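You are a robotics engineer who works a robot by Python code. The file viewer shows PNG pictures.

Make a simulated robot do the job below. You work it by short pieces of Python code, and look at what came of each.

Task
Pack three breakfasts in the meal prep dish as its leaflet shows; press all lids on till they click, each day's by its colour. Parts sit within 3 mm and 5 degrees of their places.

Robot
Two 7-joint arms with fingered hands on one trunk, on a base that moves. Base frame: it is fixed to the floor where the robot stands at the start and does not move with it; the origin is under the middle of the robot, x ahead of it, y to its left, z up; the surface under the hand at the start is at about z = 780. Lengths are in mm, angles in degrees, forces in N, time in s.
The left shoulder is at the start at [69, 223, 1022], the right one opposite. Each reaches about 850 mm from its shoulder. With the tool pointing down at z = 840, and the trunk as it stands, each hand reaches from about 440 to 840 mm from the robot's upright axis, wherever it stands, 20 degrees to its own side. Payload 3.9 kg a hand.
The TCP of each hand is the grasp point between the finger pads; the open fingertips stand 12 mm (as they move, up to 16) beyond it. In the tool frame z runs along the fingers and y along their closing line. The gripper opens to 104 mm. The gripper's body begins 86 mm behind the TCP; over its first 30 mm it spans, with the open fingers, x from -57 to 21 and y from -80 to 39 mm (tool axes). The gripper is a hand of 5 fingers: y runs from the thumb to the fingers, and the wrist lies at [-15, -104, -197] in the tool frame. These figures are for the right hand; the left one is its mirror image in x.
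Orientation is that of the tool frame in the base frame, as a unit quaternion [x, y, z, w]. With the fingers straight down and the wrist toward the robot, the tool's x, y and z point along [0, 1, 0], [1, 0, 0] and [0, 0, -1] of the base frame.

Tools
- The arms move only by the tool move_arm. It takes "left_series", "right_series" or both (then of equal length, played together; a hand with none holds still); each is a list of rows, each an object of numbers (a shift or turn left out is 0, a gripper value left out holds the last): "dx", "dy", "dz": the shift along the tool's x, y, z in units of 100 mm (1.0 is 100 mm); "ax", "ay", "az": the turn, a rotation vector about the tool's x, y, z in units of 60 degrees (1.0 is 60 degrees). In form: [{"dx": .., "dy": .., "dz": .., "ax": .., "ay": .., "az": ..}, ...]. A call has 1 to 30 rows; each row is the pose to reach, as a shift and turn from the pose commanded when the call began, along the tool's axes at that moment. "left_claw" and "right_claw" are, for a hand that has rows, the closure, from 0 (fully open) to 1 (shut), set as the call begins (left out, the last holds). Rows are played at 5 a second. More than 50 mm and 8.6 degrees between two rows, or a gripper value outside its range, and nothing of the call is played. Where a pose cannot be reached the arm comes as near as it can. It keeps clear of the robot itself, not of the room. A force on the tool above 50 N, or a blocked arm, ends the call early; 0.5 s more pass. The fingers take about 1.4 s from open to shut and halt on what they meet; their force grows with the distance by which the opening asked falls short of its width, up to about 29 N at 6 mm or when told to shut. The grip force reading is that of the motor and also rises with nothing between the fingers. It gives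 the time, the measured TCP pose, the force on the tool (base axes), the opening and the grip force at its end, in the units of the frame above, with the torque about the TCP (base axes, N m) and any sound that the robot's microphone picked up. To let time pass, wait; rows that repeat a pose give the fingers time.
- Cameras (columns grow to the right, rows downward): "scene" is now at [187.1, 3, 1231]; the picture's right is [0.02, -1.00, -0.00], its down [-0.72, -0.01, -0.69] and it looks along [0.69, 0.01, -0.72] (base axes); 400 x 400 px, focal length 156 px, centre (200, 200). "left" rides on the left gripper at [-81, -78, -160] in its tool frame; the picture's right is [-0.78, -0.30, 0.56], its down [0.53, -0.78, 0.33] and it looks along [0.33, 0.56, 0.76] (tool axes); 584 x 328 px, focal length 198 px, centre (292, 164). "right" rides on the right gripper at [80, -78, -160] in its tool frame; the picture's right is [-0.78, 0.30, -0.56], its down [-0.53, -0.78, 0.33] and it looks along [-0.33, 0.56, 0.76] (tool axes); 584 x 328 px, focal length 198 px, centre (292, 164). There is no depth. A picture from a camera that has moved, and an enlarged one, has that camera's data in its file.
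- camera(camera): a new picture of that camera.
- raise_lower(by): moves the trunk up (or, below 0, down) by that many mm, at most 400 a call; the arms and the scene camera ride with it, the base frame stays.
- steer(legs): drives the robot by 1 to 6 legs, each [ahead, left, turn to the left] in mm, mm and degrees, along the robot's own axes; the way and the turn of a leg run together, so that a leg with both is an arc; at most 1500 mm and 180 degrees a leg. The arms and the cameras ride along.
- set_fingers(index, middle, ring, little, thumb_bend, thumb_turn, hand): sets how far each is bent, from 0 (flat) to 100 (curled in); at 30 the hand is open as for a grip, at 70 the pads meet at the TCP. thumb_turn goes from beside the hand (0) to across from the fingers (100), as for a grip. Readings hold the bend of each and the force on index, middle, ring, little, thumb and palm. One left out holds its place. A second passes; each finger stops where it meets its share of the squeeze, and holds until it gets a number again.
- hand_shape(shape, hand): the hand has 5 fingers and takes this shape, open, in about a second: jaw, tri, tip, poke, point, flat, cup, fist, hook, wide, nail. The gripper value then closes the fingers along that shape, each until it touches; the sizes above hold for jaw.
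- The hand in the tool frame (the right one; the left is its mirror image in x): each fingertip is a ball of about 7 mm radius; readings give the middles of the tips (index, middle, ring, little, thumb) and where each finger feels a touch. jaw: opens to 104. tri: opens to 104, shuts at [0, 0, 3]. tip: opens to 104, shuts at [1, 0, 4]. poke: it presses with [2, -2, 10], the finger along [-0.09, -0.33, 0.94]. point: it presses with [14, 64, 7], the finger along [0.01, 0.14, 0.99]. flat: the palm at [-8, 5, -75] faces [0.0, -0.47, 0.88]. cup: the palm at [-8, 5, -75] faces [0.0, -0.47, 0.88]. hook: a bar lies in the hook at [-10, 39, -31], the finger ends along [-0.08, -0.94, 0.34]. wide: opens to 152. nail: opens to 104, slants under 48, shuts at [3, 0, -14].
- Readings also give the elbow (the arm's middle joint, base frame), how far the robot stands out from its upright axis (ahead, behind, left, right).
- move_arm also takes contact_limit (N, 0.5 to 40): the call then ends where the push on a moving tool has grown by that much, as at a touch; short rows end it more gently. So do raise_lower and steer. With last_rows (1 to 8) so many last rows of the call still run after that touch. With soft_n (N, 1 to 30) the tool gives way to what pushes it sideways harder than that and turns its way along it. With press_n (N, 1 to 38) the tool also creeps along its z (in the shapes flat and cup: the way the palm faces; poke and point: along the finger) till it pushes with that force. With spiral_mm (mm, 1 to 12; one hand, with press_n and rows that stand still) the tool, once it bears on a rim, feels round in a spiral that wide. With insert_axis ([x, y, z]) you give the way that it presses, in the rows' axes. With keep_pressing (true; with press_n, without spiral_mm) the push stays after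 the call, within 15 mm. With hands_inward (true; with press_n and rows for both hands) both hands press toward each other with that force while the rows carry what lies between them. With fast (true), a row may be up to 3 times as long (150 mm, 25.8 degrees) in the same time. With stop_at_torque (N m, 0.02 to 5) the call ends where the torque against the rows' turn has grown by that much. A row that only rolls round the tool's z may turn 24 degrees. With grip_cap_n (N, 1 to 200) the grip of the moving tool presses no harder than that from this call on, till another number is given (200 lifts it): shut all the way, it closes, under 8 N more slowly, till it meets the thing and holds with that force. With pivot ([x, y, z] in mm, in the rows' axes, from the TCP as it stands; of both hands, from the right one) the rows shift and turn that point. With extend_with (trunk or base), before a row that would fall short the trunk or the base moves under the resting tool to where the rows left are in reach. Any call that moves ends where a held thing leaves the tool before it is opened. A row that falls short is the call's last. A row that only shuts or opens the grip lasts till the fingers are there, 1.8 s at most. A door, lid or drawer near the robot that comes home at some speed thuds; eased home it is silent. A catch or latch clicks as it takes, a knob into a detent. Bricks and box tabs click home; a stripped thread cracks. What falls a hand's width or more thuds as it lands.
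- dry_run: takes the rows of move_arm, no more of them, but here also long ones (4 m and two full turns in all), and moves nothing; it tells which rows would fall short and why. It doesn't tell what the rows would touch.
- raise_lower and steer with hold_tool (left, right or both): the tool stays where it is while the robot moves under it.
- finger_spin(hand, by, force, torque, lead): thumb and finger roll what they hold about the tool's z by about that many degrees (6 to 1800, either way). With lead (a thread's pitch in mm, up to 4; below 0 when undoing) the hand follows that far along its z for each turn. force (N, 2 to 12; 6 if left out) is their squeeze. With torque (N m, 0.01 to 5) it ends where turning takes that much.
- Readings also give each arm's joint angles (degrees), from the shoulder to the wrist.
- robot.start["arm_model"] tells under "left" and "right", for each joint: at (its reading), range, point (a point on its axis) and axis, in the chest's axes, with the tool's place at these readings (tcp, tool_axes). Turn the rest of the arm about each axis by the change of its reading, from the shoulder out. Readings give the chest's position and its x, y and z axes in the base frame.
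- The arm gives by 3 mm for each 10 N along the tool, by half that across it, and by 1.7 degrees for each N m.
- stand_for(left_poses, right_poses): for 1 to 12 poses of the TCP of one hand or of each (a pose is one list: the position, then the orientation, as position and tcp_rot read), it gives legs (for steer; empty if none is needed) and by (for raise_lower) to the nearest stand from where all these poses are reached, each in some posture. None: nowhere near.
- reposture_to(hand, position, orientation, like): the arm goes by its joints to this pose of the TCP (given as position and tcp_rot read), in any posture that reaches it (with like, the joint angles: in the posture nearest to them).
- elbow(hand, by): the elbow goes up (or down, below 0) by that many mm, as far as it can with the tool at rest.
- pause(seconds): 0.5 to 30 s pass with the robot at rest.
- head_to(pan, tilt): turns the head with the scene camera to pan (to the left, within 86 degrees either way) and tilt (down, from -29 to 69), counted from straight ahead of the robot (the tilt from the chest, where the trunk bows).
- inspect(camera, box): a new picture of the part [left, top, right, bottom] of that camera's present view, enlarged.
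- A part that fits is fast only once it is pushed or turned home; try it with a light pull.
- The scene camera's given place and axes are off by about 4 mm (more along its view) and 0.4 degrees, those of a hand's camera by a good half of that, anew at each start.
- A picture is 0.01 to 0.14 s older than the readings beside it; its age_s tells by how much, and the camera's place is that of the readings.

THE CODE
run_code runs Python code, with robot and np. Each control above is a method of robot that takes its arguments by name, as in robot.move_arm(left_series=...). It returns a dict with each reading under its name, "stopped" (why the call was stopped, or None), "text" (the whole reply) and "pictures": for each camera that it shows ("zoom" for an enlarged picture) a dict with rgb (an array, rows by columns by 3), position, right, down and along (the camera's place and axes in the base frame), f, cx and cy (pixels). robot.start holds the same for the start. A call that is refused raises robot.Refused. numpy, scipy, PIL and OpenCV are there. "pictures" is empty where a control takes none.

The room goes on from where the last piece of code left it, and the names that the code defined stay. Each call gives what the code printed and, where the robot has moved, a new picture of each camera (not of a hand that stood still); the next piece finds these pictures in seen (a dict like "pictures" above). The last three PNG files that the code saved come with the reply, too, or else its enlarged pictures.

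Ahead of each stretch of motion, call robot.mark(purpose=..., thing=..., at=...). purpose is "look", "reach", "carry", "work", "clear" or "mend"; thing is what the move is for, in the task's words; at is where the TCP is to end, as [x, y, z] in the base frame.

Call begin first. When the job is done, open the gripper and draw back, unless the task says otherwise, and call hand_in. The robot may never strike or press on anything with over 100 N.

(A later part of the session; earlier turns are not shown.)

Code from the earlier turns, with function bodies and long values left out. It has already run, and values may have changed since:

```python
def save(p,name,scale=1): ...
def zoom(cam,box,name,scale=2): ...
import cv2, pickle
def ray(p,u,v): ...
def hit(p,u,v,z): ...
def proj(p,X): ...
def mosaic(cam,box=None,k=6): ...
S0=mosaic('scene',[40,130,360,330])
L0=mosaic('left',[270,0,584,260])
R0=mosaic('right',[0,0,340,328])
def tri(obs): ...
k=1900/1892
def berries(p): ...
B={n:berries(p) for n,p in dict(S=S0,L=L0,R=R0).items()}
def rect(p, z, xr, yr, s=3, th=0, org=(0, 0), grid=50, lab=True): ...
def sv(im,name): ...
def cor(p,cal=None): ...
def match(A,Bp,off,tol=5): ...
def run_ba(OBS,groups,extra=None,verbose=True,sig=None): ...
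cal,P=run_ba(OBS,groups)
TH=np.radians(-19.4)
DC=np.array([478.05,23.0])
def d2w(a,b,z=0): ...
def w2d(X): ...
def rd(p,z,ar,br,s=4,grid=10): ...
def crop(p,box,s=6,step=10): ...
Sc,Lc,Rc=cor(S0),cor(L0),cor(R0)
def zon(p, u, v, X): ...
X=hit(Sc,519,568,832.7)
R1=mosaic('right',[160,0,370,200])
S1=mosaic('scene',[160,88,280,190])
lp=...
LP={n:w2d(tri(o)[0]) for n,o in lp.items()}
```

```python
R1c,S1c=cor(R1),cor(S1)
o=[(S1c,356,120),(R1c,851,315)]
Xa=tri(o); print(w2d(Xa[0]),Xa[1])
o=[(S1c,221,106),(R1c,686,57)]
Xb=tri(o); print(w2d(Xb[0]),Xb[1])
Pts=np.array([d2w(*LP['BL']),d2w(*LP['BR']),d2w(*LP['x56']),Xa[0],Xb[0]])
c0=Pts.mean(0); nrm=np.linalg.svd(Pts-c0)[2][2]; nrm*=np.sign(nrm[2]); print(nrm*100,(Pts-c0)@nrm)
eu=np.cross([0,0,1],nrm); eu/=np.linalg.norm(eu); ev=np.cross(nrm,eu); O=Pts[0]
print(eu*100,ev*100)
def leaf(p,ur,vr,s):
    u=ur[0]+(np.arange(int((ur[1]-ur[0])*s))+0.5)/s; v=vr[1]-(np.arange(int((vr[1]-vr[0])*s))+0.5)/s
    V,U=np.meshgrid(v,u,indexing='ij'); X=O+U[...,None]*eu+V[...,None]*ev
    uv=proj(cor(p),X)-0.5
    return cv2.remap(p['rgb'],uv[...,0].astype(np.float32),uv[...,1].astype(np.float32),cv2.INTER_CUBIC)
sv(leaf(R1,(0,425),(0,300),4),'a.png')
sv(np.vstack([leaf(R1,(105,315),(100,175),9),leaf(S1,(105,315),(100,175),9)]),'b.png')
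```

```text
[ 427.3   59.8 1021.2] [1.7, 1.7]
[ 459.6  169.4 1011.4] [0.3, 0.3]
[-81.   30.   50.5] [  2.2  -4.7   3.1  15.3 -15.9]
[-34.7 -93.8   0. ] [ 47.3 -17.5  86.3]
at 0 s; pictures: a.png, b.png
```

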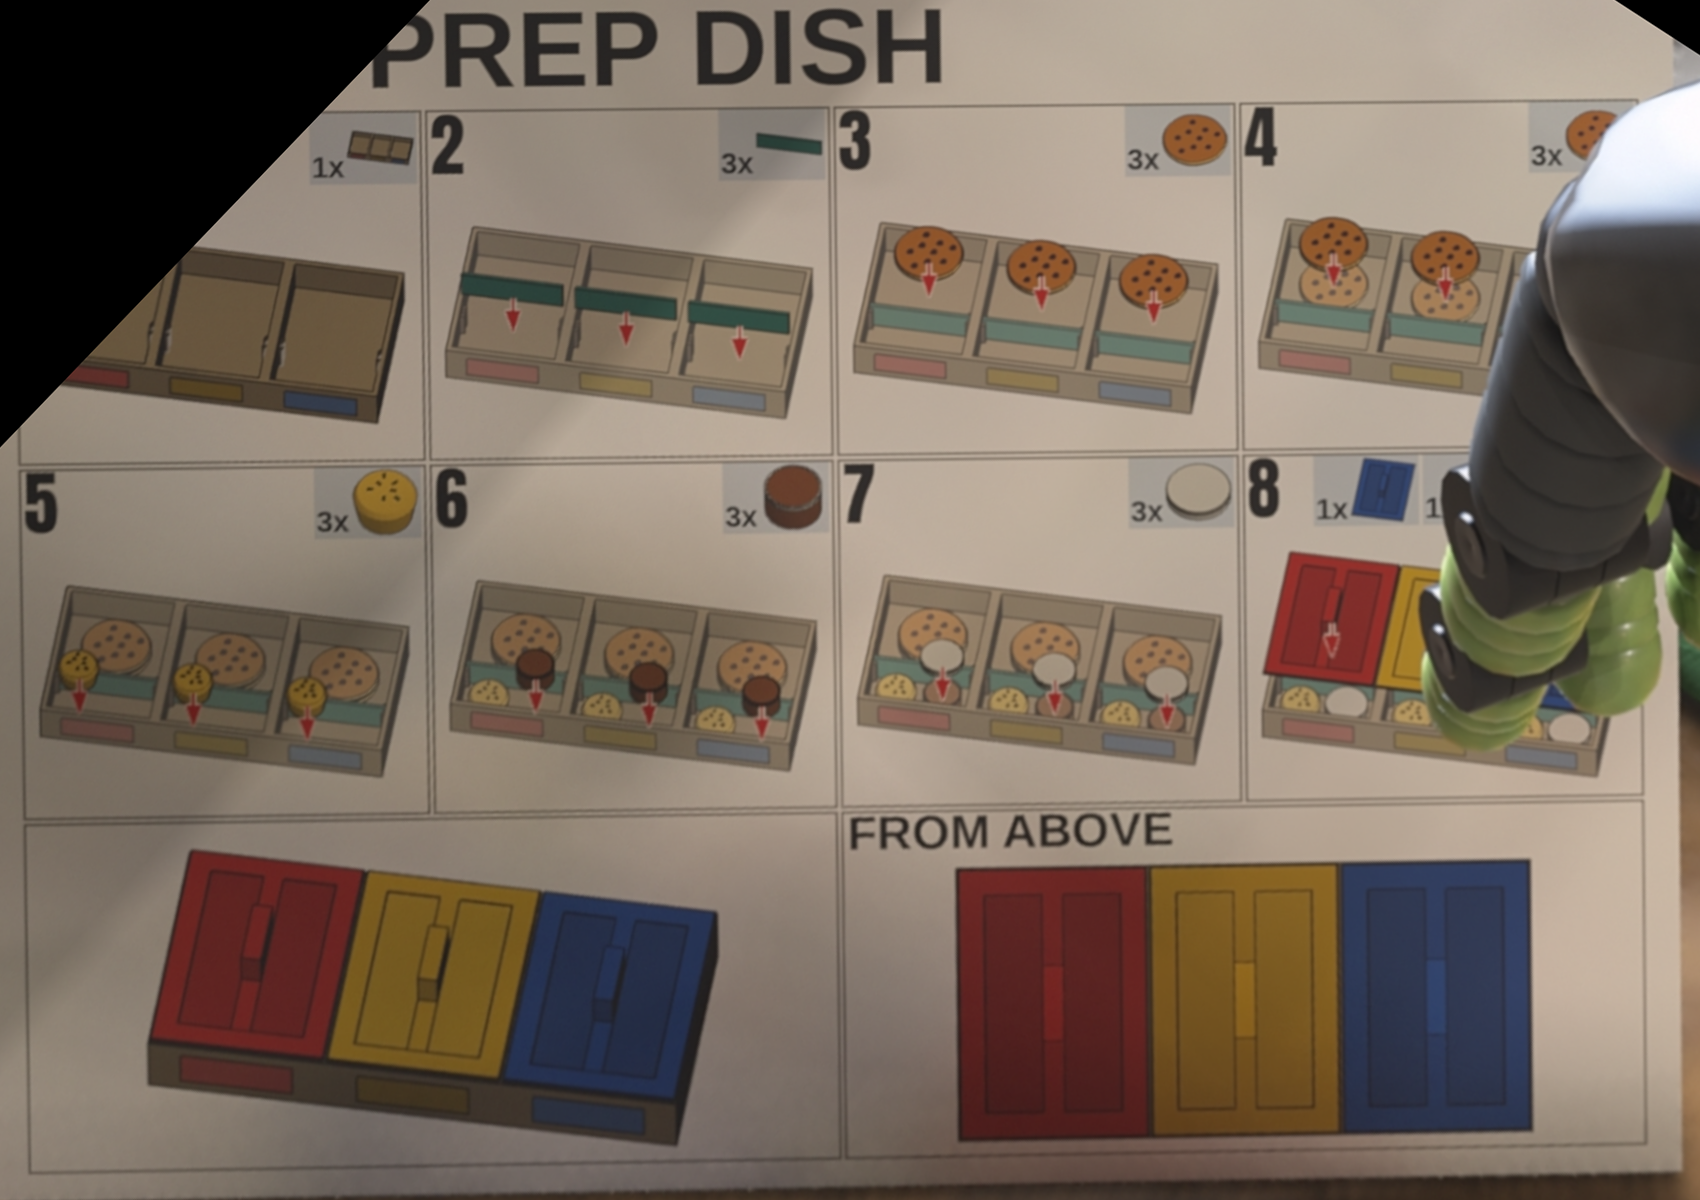

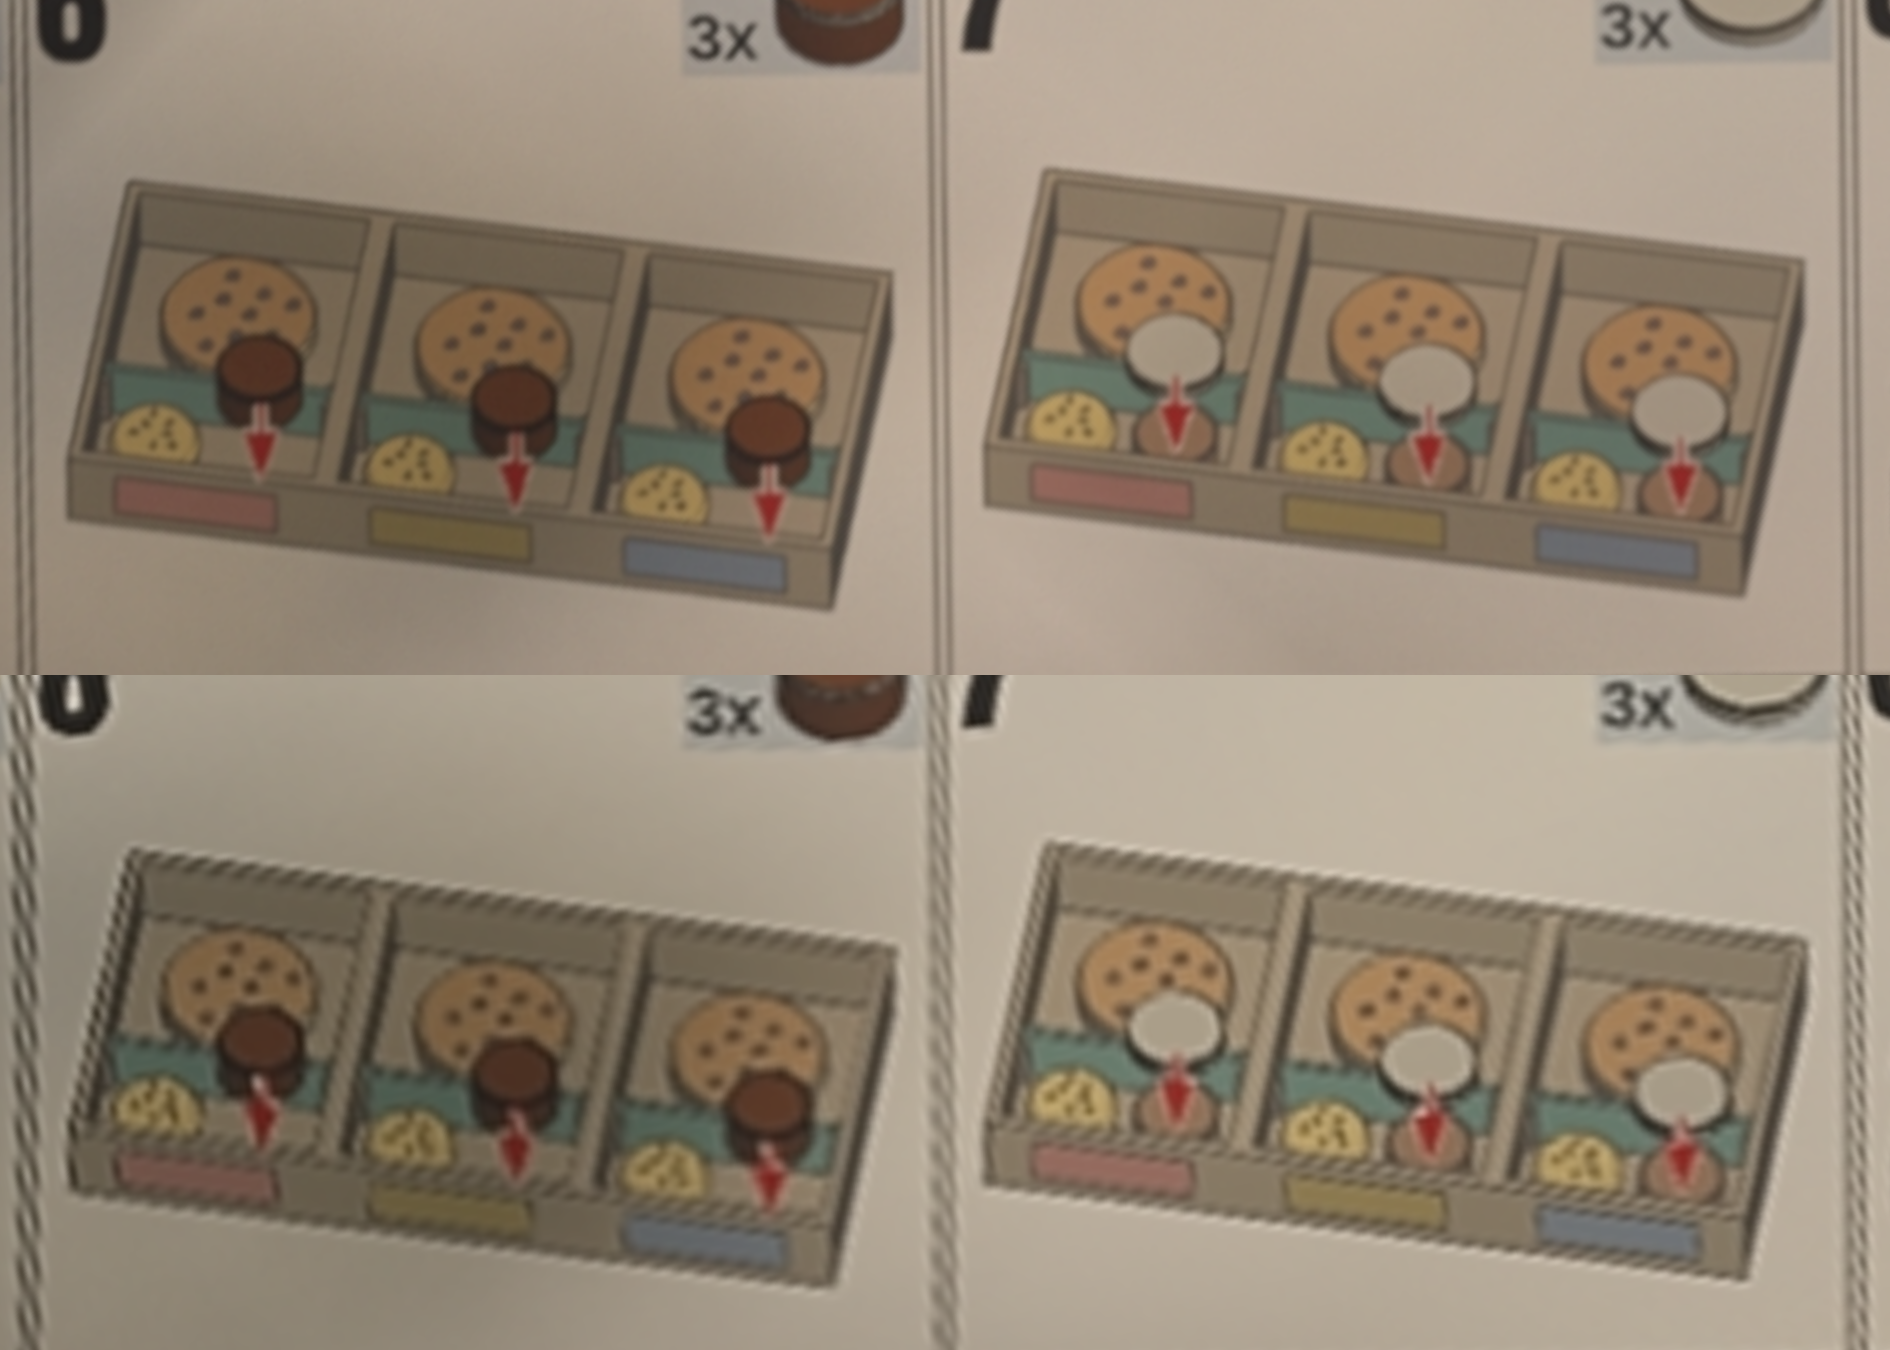

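```python
for o in ([(Lc,723,864),(Rc,282*k,591*k)],[(Lc,686.5,858),(Rc,248*k,523*k)],[(Lc,701,819.5),(Rc,338*k,531*k)]):
    X,e=tri(o); print('chive',w2d(X),e)
LF=leaf(R1,(105,315),(100,175),9)
def panel(im,corn,z,s=4):
    A=np.array([[90,189,832.5,1],[90,-189,832.5,1],[-90,-189,832.5,1],[-90,189,832.5,1],[-90,189,786,1],[-90,-189,786,1]],float)
    M,res,_,_=np.linalg.lstsq(A,np.array(corn,float),rcond=None)
    a=100-(np.arange(200*s)+0.5)/s; b=200-(np.arange(400*s)+0.5)/s
    Aa,Bb=np.meshgrid(a,b,indexing='ij'); uv=np.stack([Aa,Bb,np.full_like(Aa,z),np.ones_like(Aa)],-1)@M-0.5
    o=cv2.remap(im,uv[...,0].astype(np.float32),uv[...,1].astype(np.float32),cv2.INTER_CUBIC)
    return o,M
c7=[(1046,169),(1804,260),(1742,537),(984,444),(985,505),(1743,597)]
o1,M=panel(LF,c7,812.4); print(np.round(M,3).tolist())
o2,_=panel(LF,c7,820.5)
def circ(im,a,b,r,s=4,col=(0,255,255)): cv2.circle(im,(int((200-b)*s*16),int((100-a)*s*16)),int(r*s*16),col,1,cv2.LINE_AA,4)
for bc in (126,0,-126):
    circ(o1,31.7,bc,37.5); circ(o2,-54.3,bc+26,22.5); circ(o2,-54.3,bc-26,21.3)
sv(np.vstack([o1,o2]),'a.png')
```

```text
chive [ 90.8 249.8 802.9] [1.8, 1.8]
chive [ 93.3 261.2 814.2] [0.0, 0.0]
chive [107.2 253.4 814. ] [0.1, 0.1]
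[[0.344, -1.533], [-2.005, -0.243], [-0.022, -1.301], [1411.903, 1435.645]]
at 0 s; pictures: a.png
```

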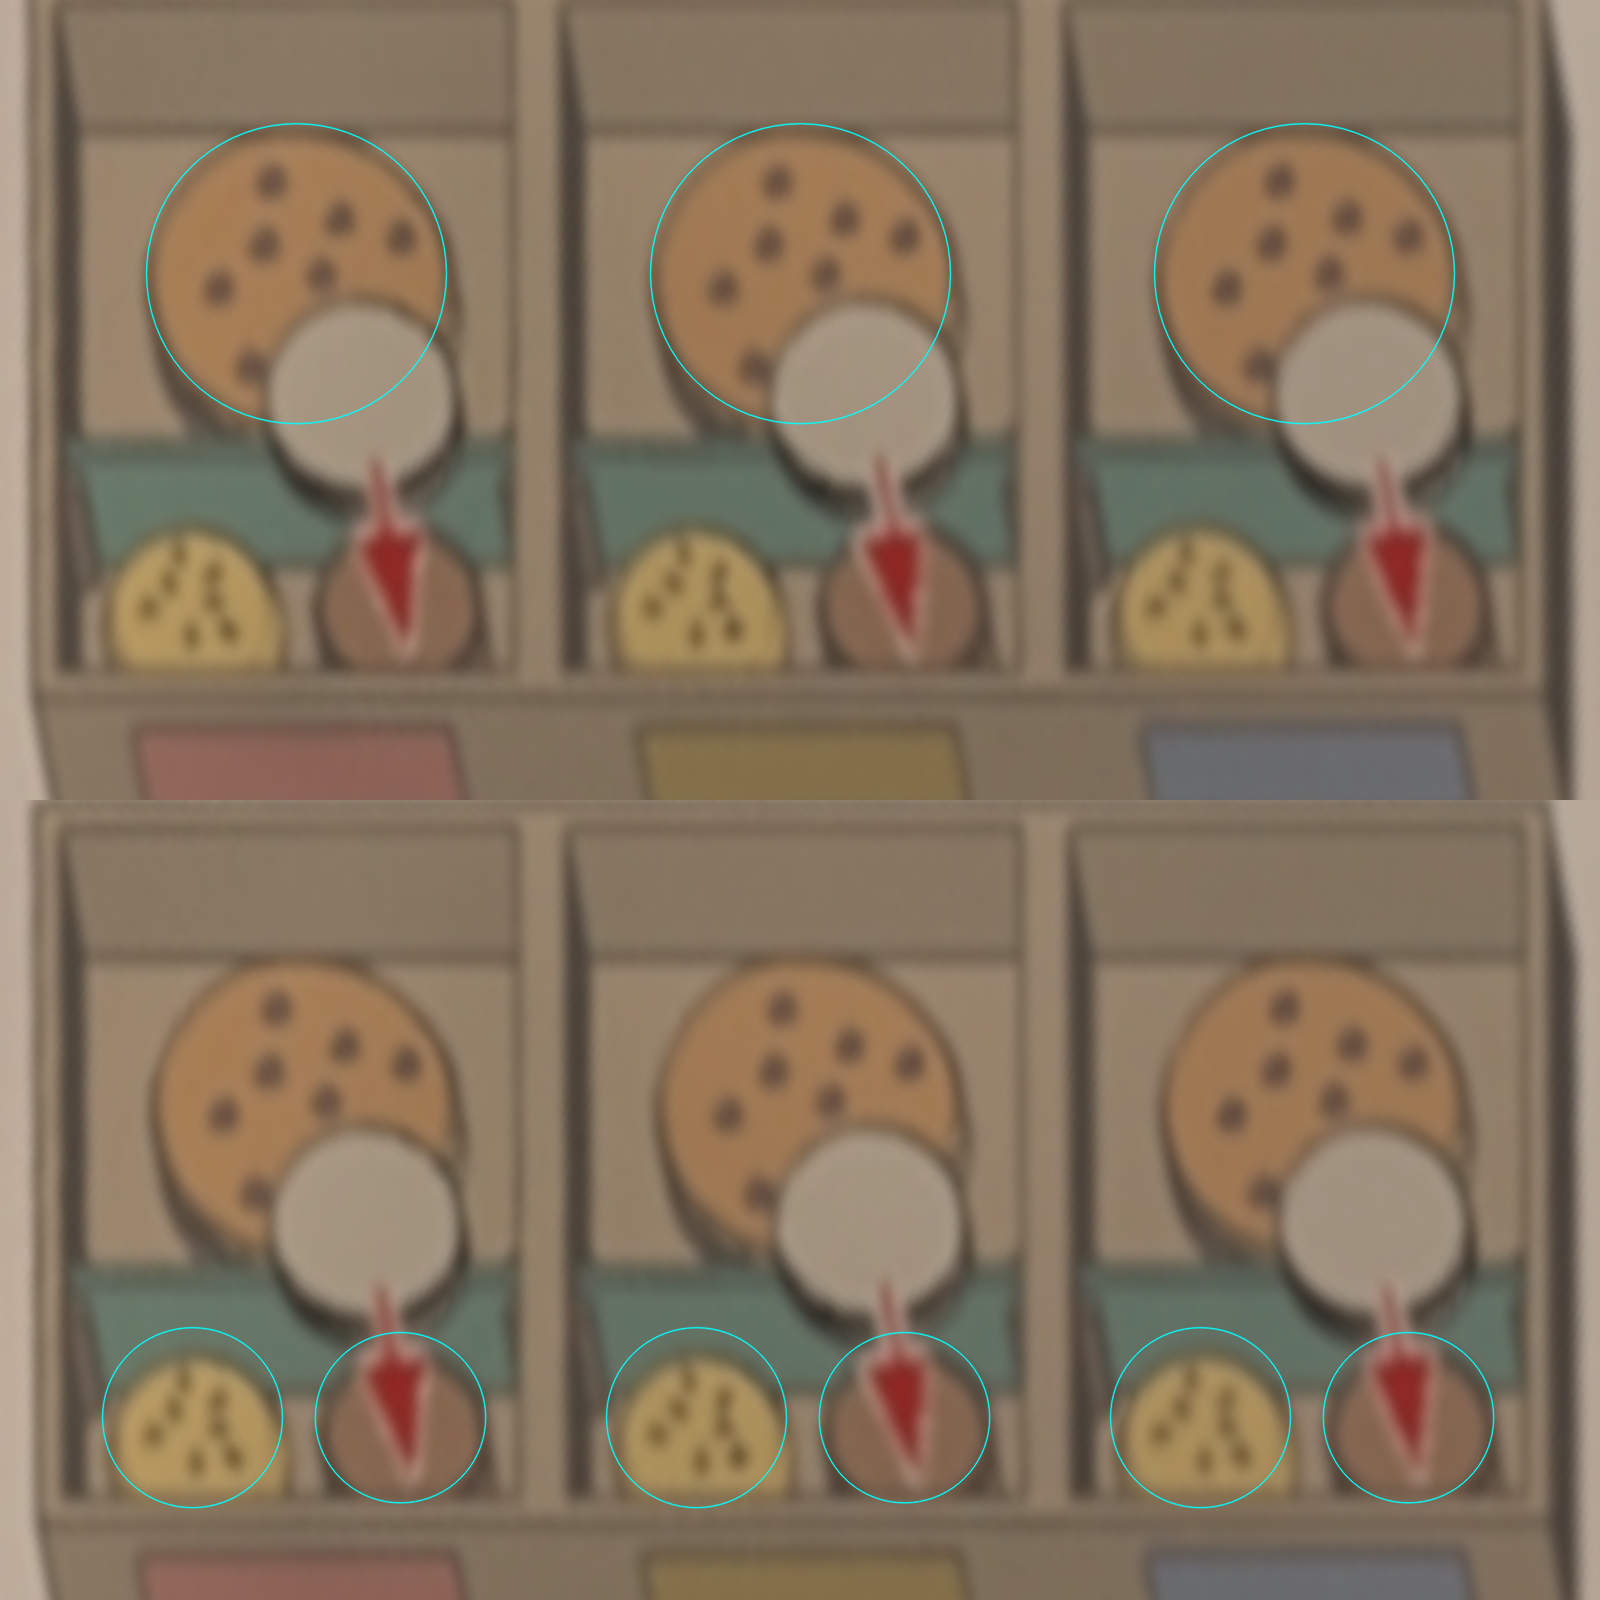

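```python
# panel 8 and 5
LF8=leaf(S1,(305,420),(95,175),9); LF5=leaf(L0,(0,110),(100,175),9); LF8r=leaf(R1,(305,420),(95,175),9)
sv(np.vstack([np.hstack([LF8,LF8r]),np.hstack([LF5,np.zeros((LF5.shape[0],2070-LF5.shape[1],3),np.uint8)])]),'a.png')
AM=robot.start['arm_model']
def fk_chest(h,q,alljoints=False):
    m=AM[h]; Rr=np.eye(3); t=np.zeros(3); pts=[];axs=[]
    for i in range(7):
        p=np.array(m['point'][i]); a=np.array(m['axis'][i]); a=a/np.linalg.norm(a)
        pts.append(Rr@p+t); axs.append(Rr@a)
        K=np.array([[0,-a[2],a[1]],[a[2],0,-a[0]],[-a[1],a[0],0]]); th=np.radians(q[i]-m['at'][i])
        Ri=np.eye(3)+np.sin(th)*K+(1-np.cos(th))*K@K
        t=Rr@(p-Ri@p)+t; Rr=Rr@Ri
    T=np.array(m['tool_axes']).T
    out=(Rr@np.array(m['tcp'])+t,Rr@T)
    return out+(np.array(pts),np.array(axs)) if alljoints else out
st=robot.start
def chest_of(s): return np.array(s['chest position']),np.array(s['chest axes']).T
cp,cR=chest_of(st)
for h in ('left','right'):
    p,Rt,pts_,axs=fk_chest(h,st[h+'_joint angles'],True)
    print(h,cp+cR@p,st[h+'_position']); print(np.round(cR@Rt,3).tolist())
    print('joint pts in tool',[(Rt.T@(x-p)).round(0).tolist() for x in pts_[4:]],(Rt.T@axs[6]).round(3).tolist())
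    print([round(np.linalg.norm(pts_[i+1]-pts_[i])) for i in range(6)])
    p,Rt,pts_,axs=fk_chest(h,np.zeros(7),True); print(pts_,np.round(axs,2).tolist(),p,np.round(Rt.T,2).tolist())
# berry pattern rotation test
def pat(c):
    X=np.array([w2d(hit(Lc,u,v,796.3)) for u,v in B['L']])[:,:2]; return X[np.linalg.norm(X-c,axis=1)<38]-c
for c in ((167.5,460),(167.5,355),(63,355),(-42,463.5),(-39.5,361.5)):
    x=pat(np.array(c)); print(c,np.sort(np.linalg.norm(x,axis=1)))
```

```text
left [ 509.2  352.6 1093.6] [512.3, 354.0, 1090.4]
[[0.0, 1.0, 0.002], [1.0, -0.0, 0.001], [0.001, 0.002, -1.0]]
joint pts in tool [[100.0, -184.0, -28.0], [15.0, -104.0, -197.0], [15.0, -71.0, -153.0]] [-0.0, -0.602, -0.799]
[70, 98, 230, 99, 206, 55]
[[  37.2  152.5    0.4]
 [  37.2  222.     0.4]
 [  37.4  222.1  -97.9]
 [  58.   222.3 -327.2]
 [  38.4  222.5 -424. ]
 [  38.9  222.7 -629.6]
 [  39.1  222.7 -684.6]] [[0.0, -1.0, -0.0], [1.0, 0.0, 0.0], [-0.0, -0.0, 1.0], [0.0, -1.0, -0.0], [-0.0, -0.0, 1.0], [0.0, -1.0, -0.0], [-0.0, -0.0, 1.0]] [   4.2  208.  -850.1] [[-0.0, 1.0, 0.0], [0.8, 0.0, -0.6], [-0.6, 0.0, -0.8]]
right [ 576.9 -114.1 1078.5] [580.1, -113.7, 1076.5]
[[-0.001, 1.0, 0.001], [1.0, 0.002, -0.001], [-0.001, 0.001, -1.0]]
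joint pts in tool [[-174.0, -171.0, -85.0], [-15.0, -104.0, -197.0], [-15.0, -71.0, -153.0]] [0.0, 0.602, 0.799]
[70, 98, 230, 99, 206, 55]
[[  37.3 -154.6    0.1]
 [  37.3 -224.1    0.1]
 [  37.6 -224.   -98.3]
 [  58.2 -223.8 -327.5]
 [  38.5 -223.7 -424.3]
 [  39.  -223.4 -629.9]
 [  39.1 -223.3 -684.9]] [[0.0, -1.0, -0.0], [-1.0, -0.0, -0.0], [0.0, 0.0, -1.0], [0.0, -1.0, -0.0], [0.0, 0.0, -1.0], [0.0, -1.0, -0.0], [0.0, 0.0, -1.0]] [   4.2 -208.1 -850.3] [[-0.0, 1.0, 0.0], [0.8, 0.0, -0.6], [-0.6, 0.0, -0.8]]
(167.5, 460) [ 3.9 12.3 15.5 20.9 22.3 23.8 25.2]
(167.5, 355) [ 6.3 12.2 13.4 19.6 20.  20.5 23.9 26.7]
(63, 355) [ 4.5 13.  13.9 17.4 20.4 21.4 25.3 26.  26.5]
(-42, 463.5) [ 7.9  9.5 15.6 18.3 18.4 23.2 24.  25.7 29.2]
(-39.5, 361.5) [ 5.3 11.4 15.4 16.5 20.9 21.9 23.6 26.7 26.9]
at 0 s; pictures: none, as the robot has not moved
```

View /workdir/runs/start0/a.png

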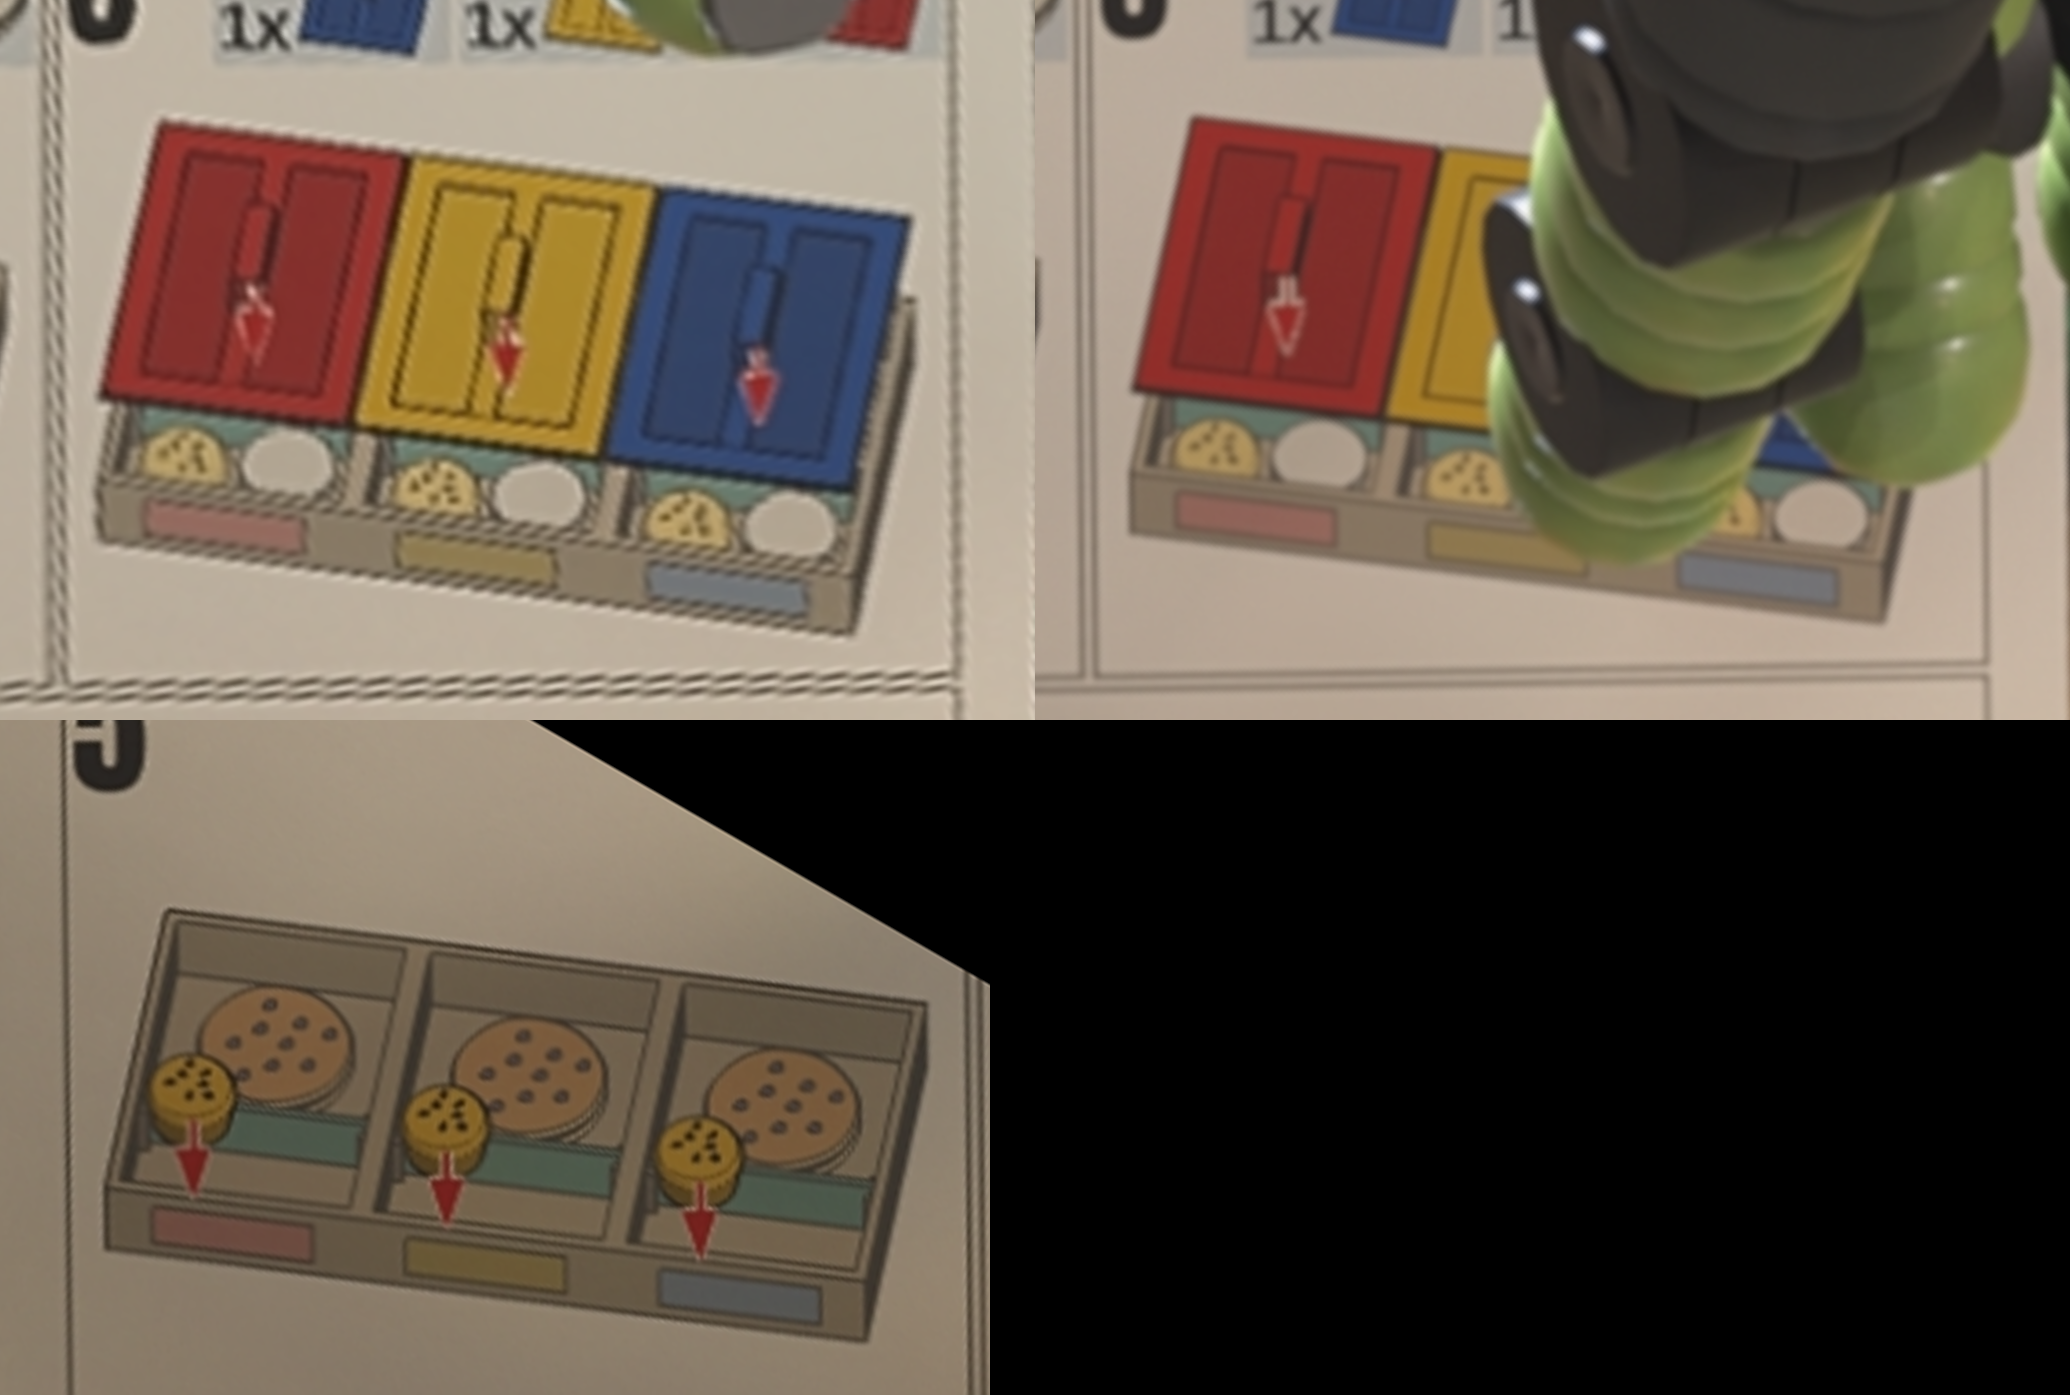

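```python
c5=[(167,189.5),(927.5,282),(866,559),(104.5,464.5),(105.5,528.5),(867,621.5)]
o1,M5=panel(LF5,c5,812.4); print(np.round(M5,3).tolist())
c8=[(None),]
# panel 8: same linear map, shifted by the near corners
d=np.mean([np.array((1130,533))-(1035,0)-np.array(c7[4]),np.array((1885,624))-(1035,0)-np.array(c7[5])],0)
o2,_=panel(LF8r,[np.array(c)+d for c in c7],822.5)
for bc in (126,0,-126):
    circ(o1,30.5,bc,37.5); circ(o2,-57.5,bc+25.5,22.3); circ(o2,-57.5,bc-26,23.7)
sv(np.vstack([o1,o2]),'a.png')
a=robot.inspect(camera='scene',box=[235,75,301,141])['pictures']['zoom']
b=robot.inspect(camera='scene',box=[0,85,70,155])['pictures']['zoom']
c=robot.inspect(camera='left',box=[230,120,400,290])['pictures']['zoom']
sv(np.hstack([cv2.resize(a['rgb'],(800,800),interpolation=cv2.INTER_CUBIC),cv2.resize(b['rgb'],(800,800),interpolation=cv2.INTER_CUBIC)]),'b.png')
save(c,'c.png',2.5)
```

```text
[[0.344, -1.533], [-2.014, -0.247], [-0.022, -1.36], [534.153, 1506.129]]
at 0 s; pictures: a.png, b.png, c.png
```

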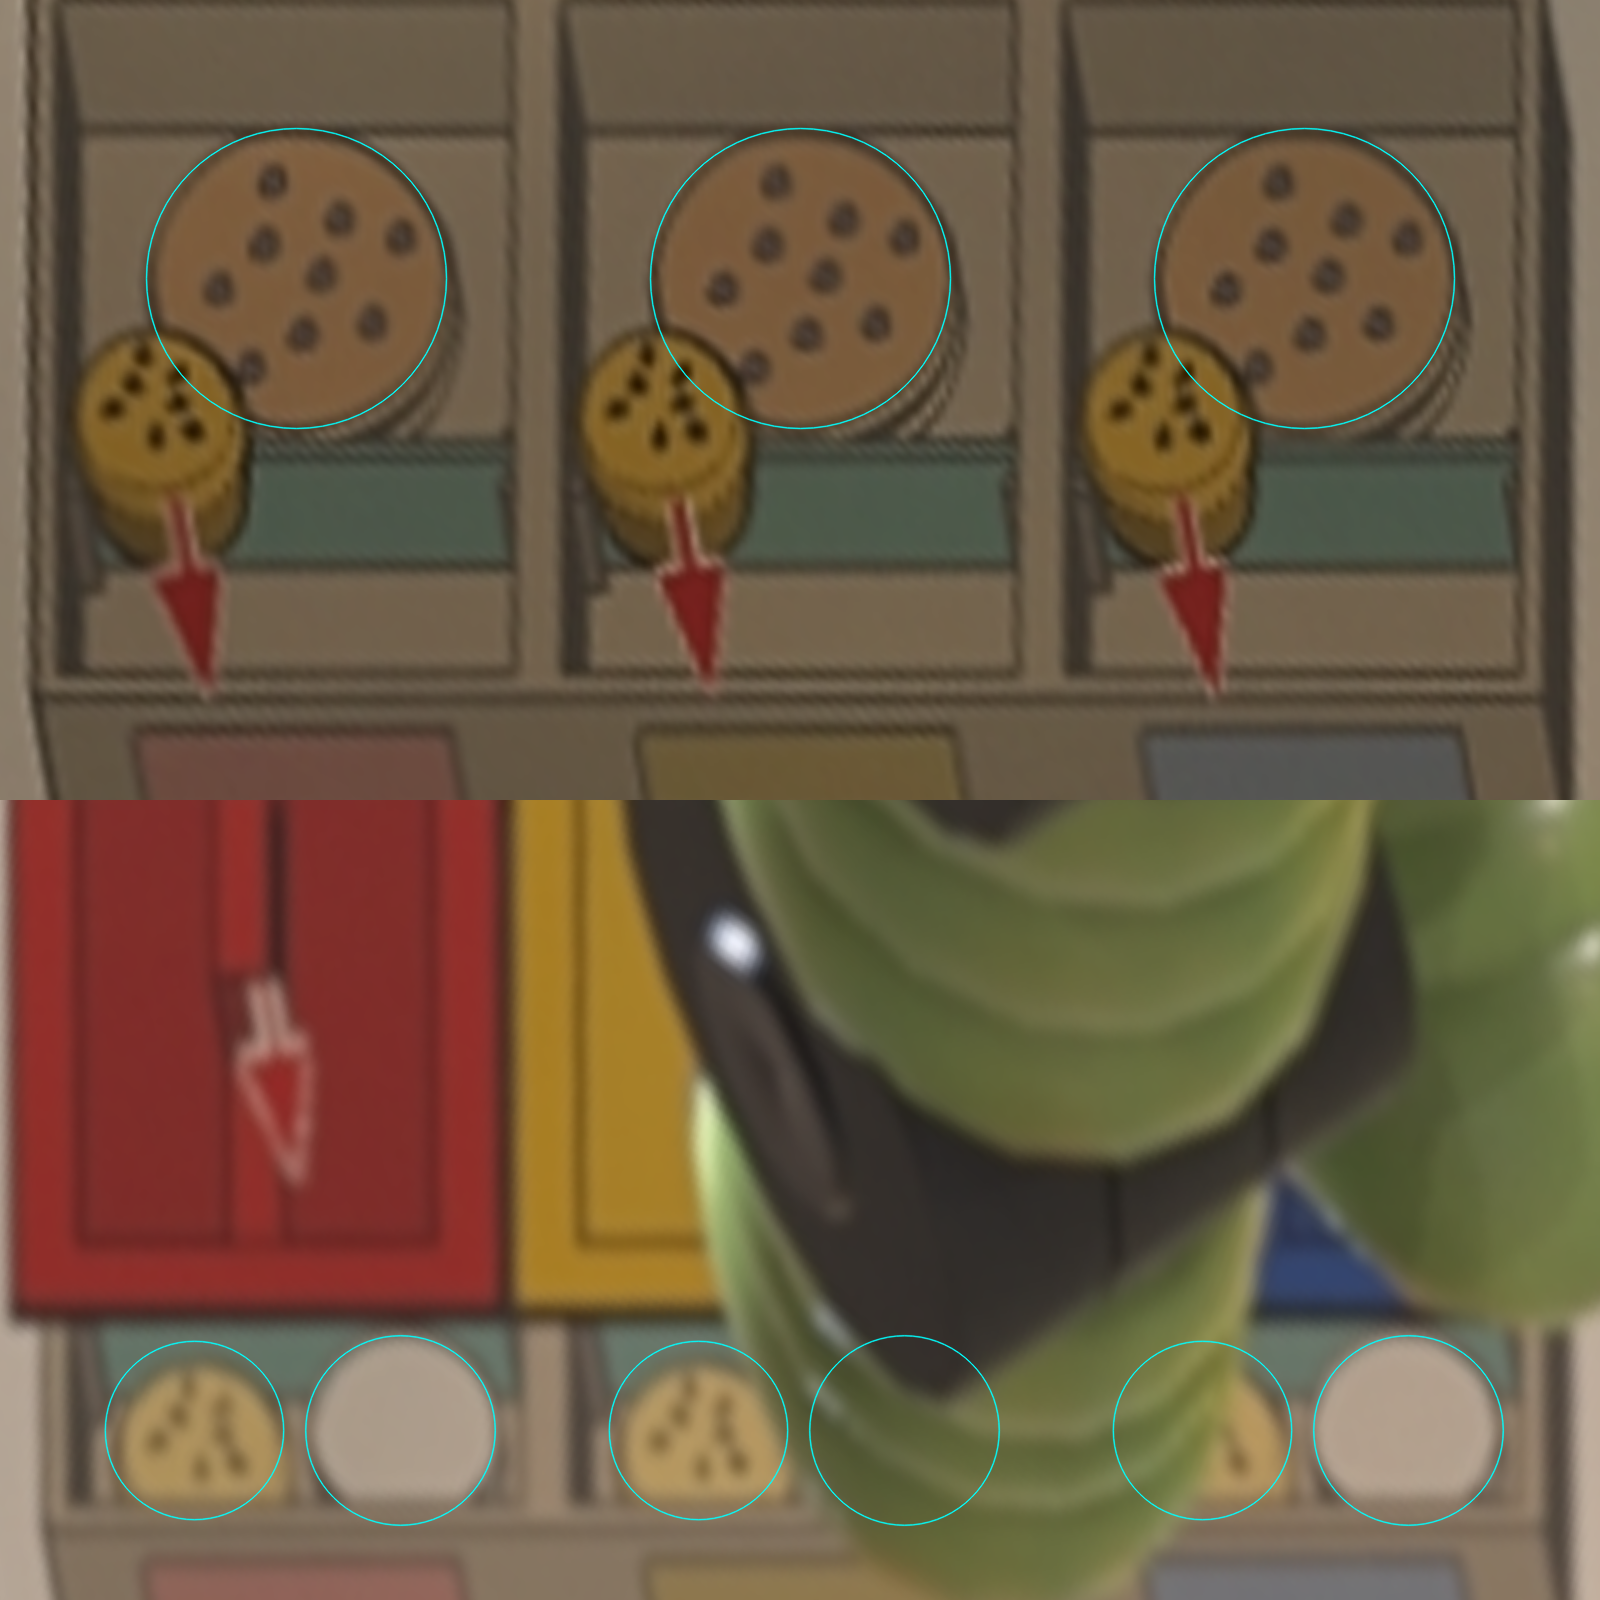

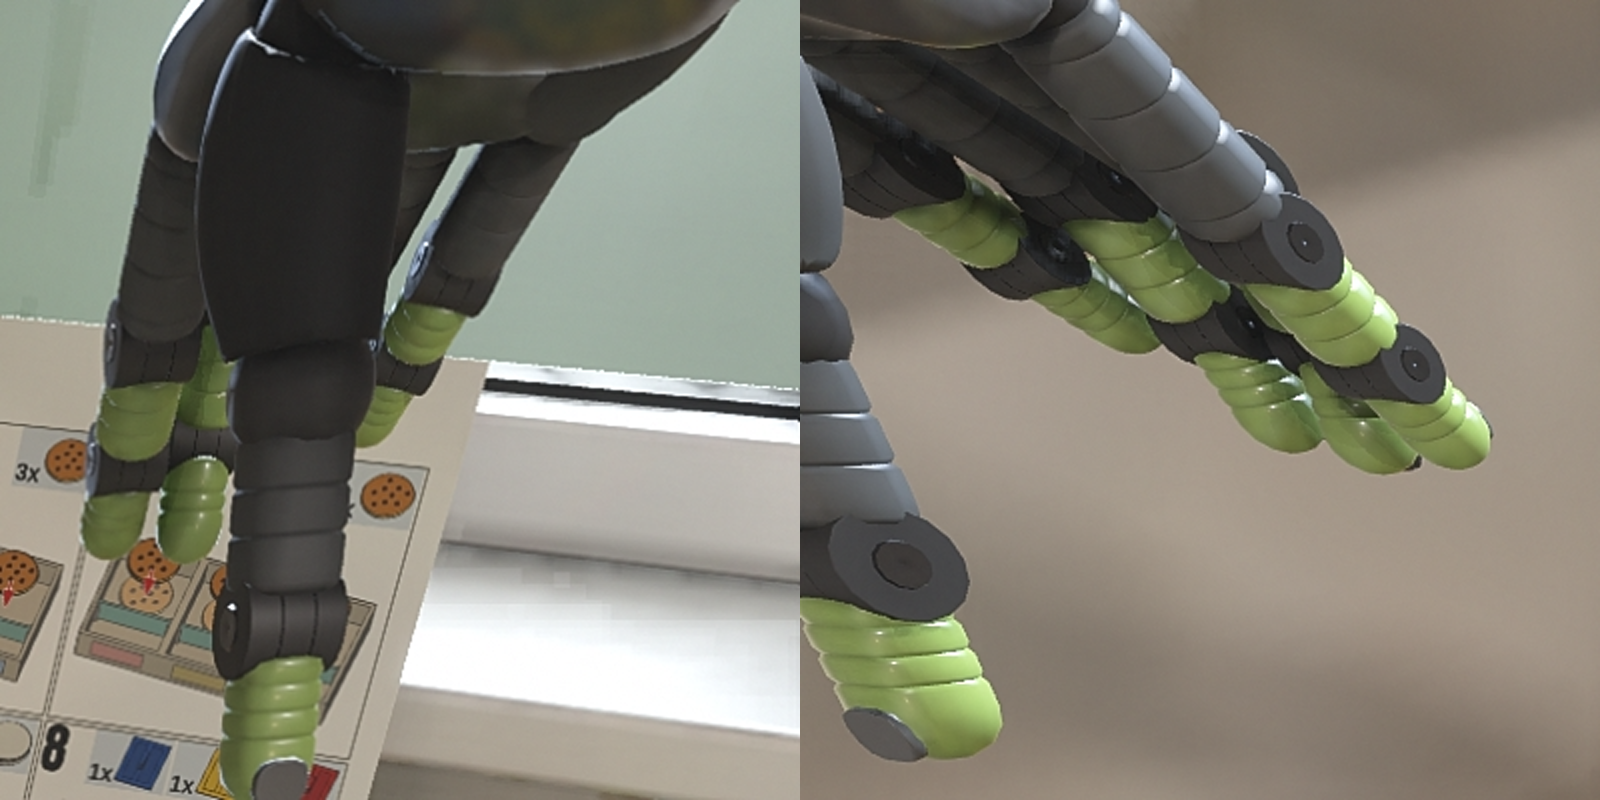

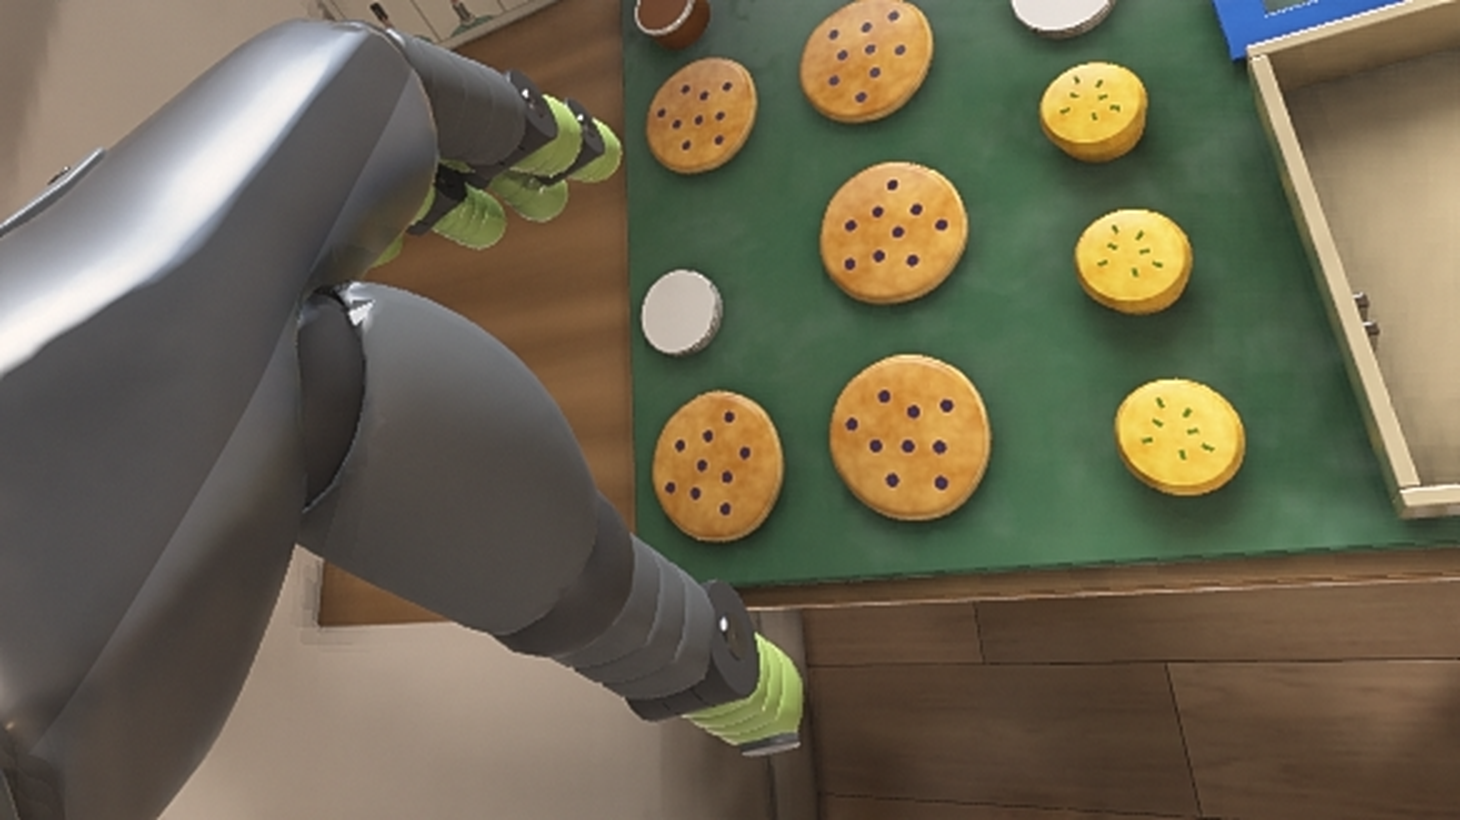

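```python
SF=mosaic('scene',None,3); SF['cam']='scene'
LFull=mosaic('left',None,2); LFull['cam']='left'
sv(SF['rgb'],'a.png')
sv(np.vstack([rd(SF,780,(-200,500),(-900,900),1,100),rd(SF,0,(-700,400),(-900,900),1,100)]),'b.png')
sv(LFull['rgb'],'c.png')
print(w2d(np.array([2,-1.2,0])))
```

```text
[-441. -181.    0.]
at 0 s; pictures: a.png, b.png, c.png
```

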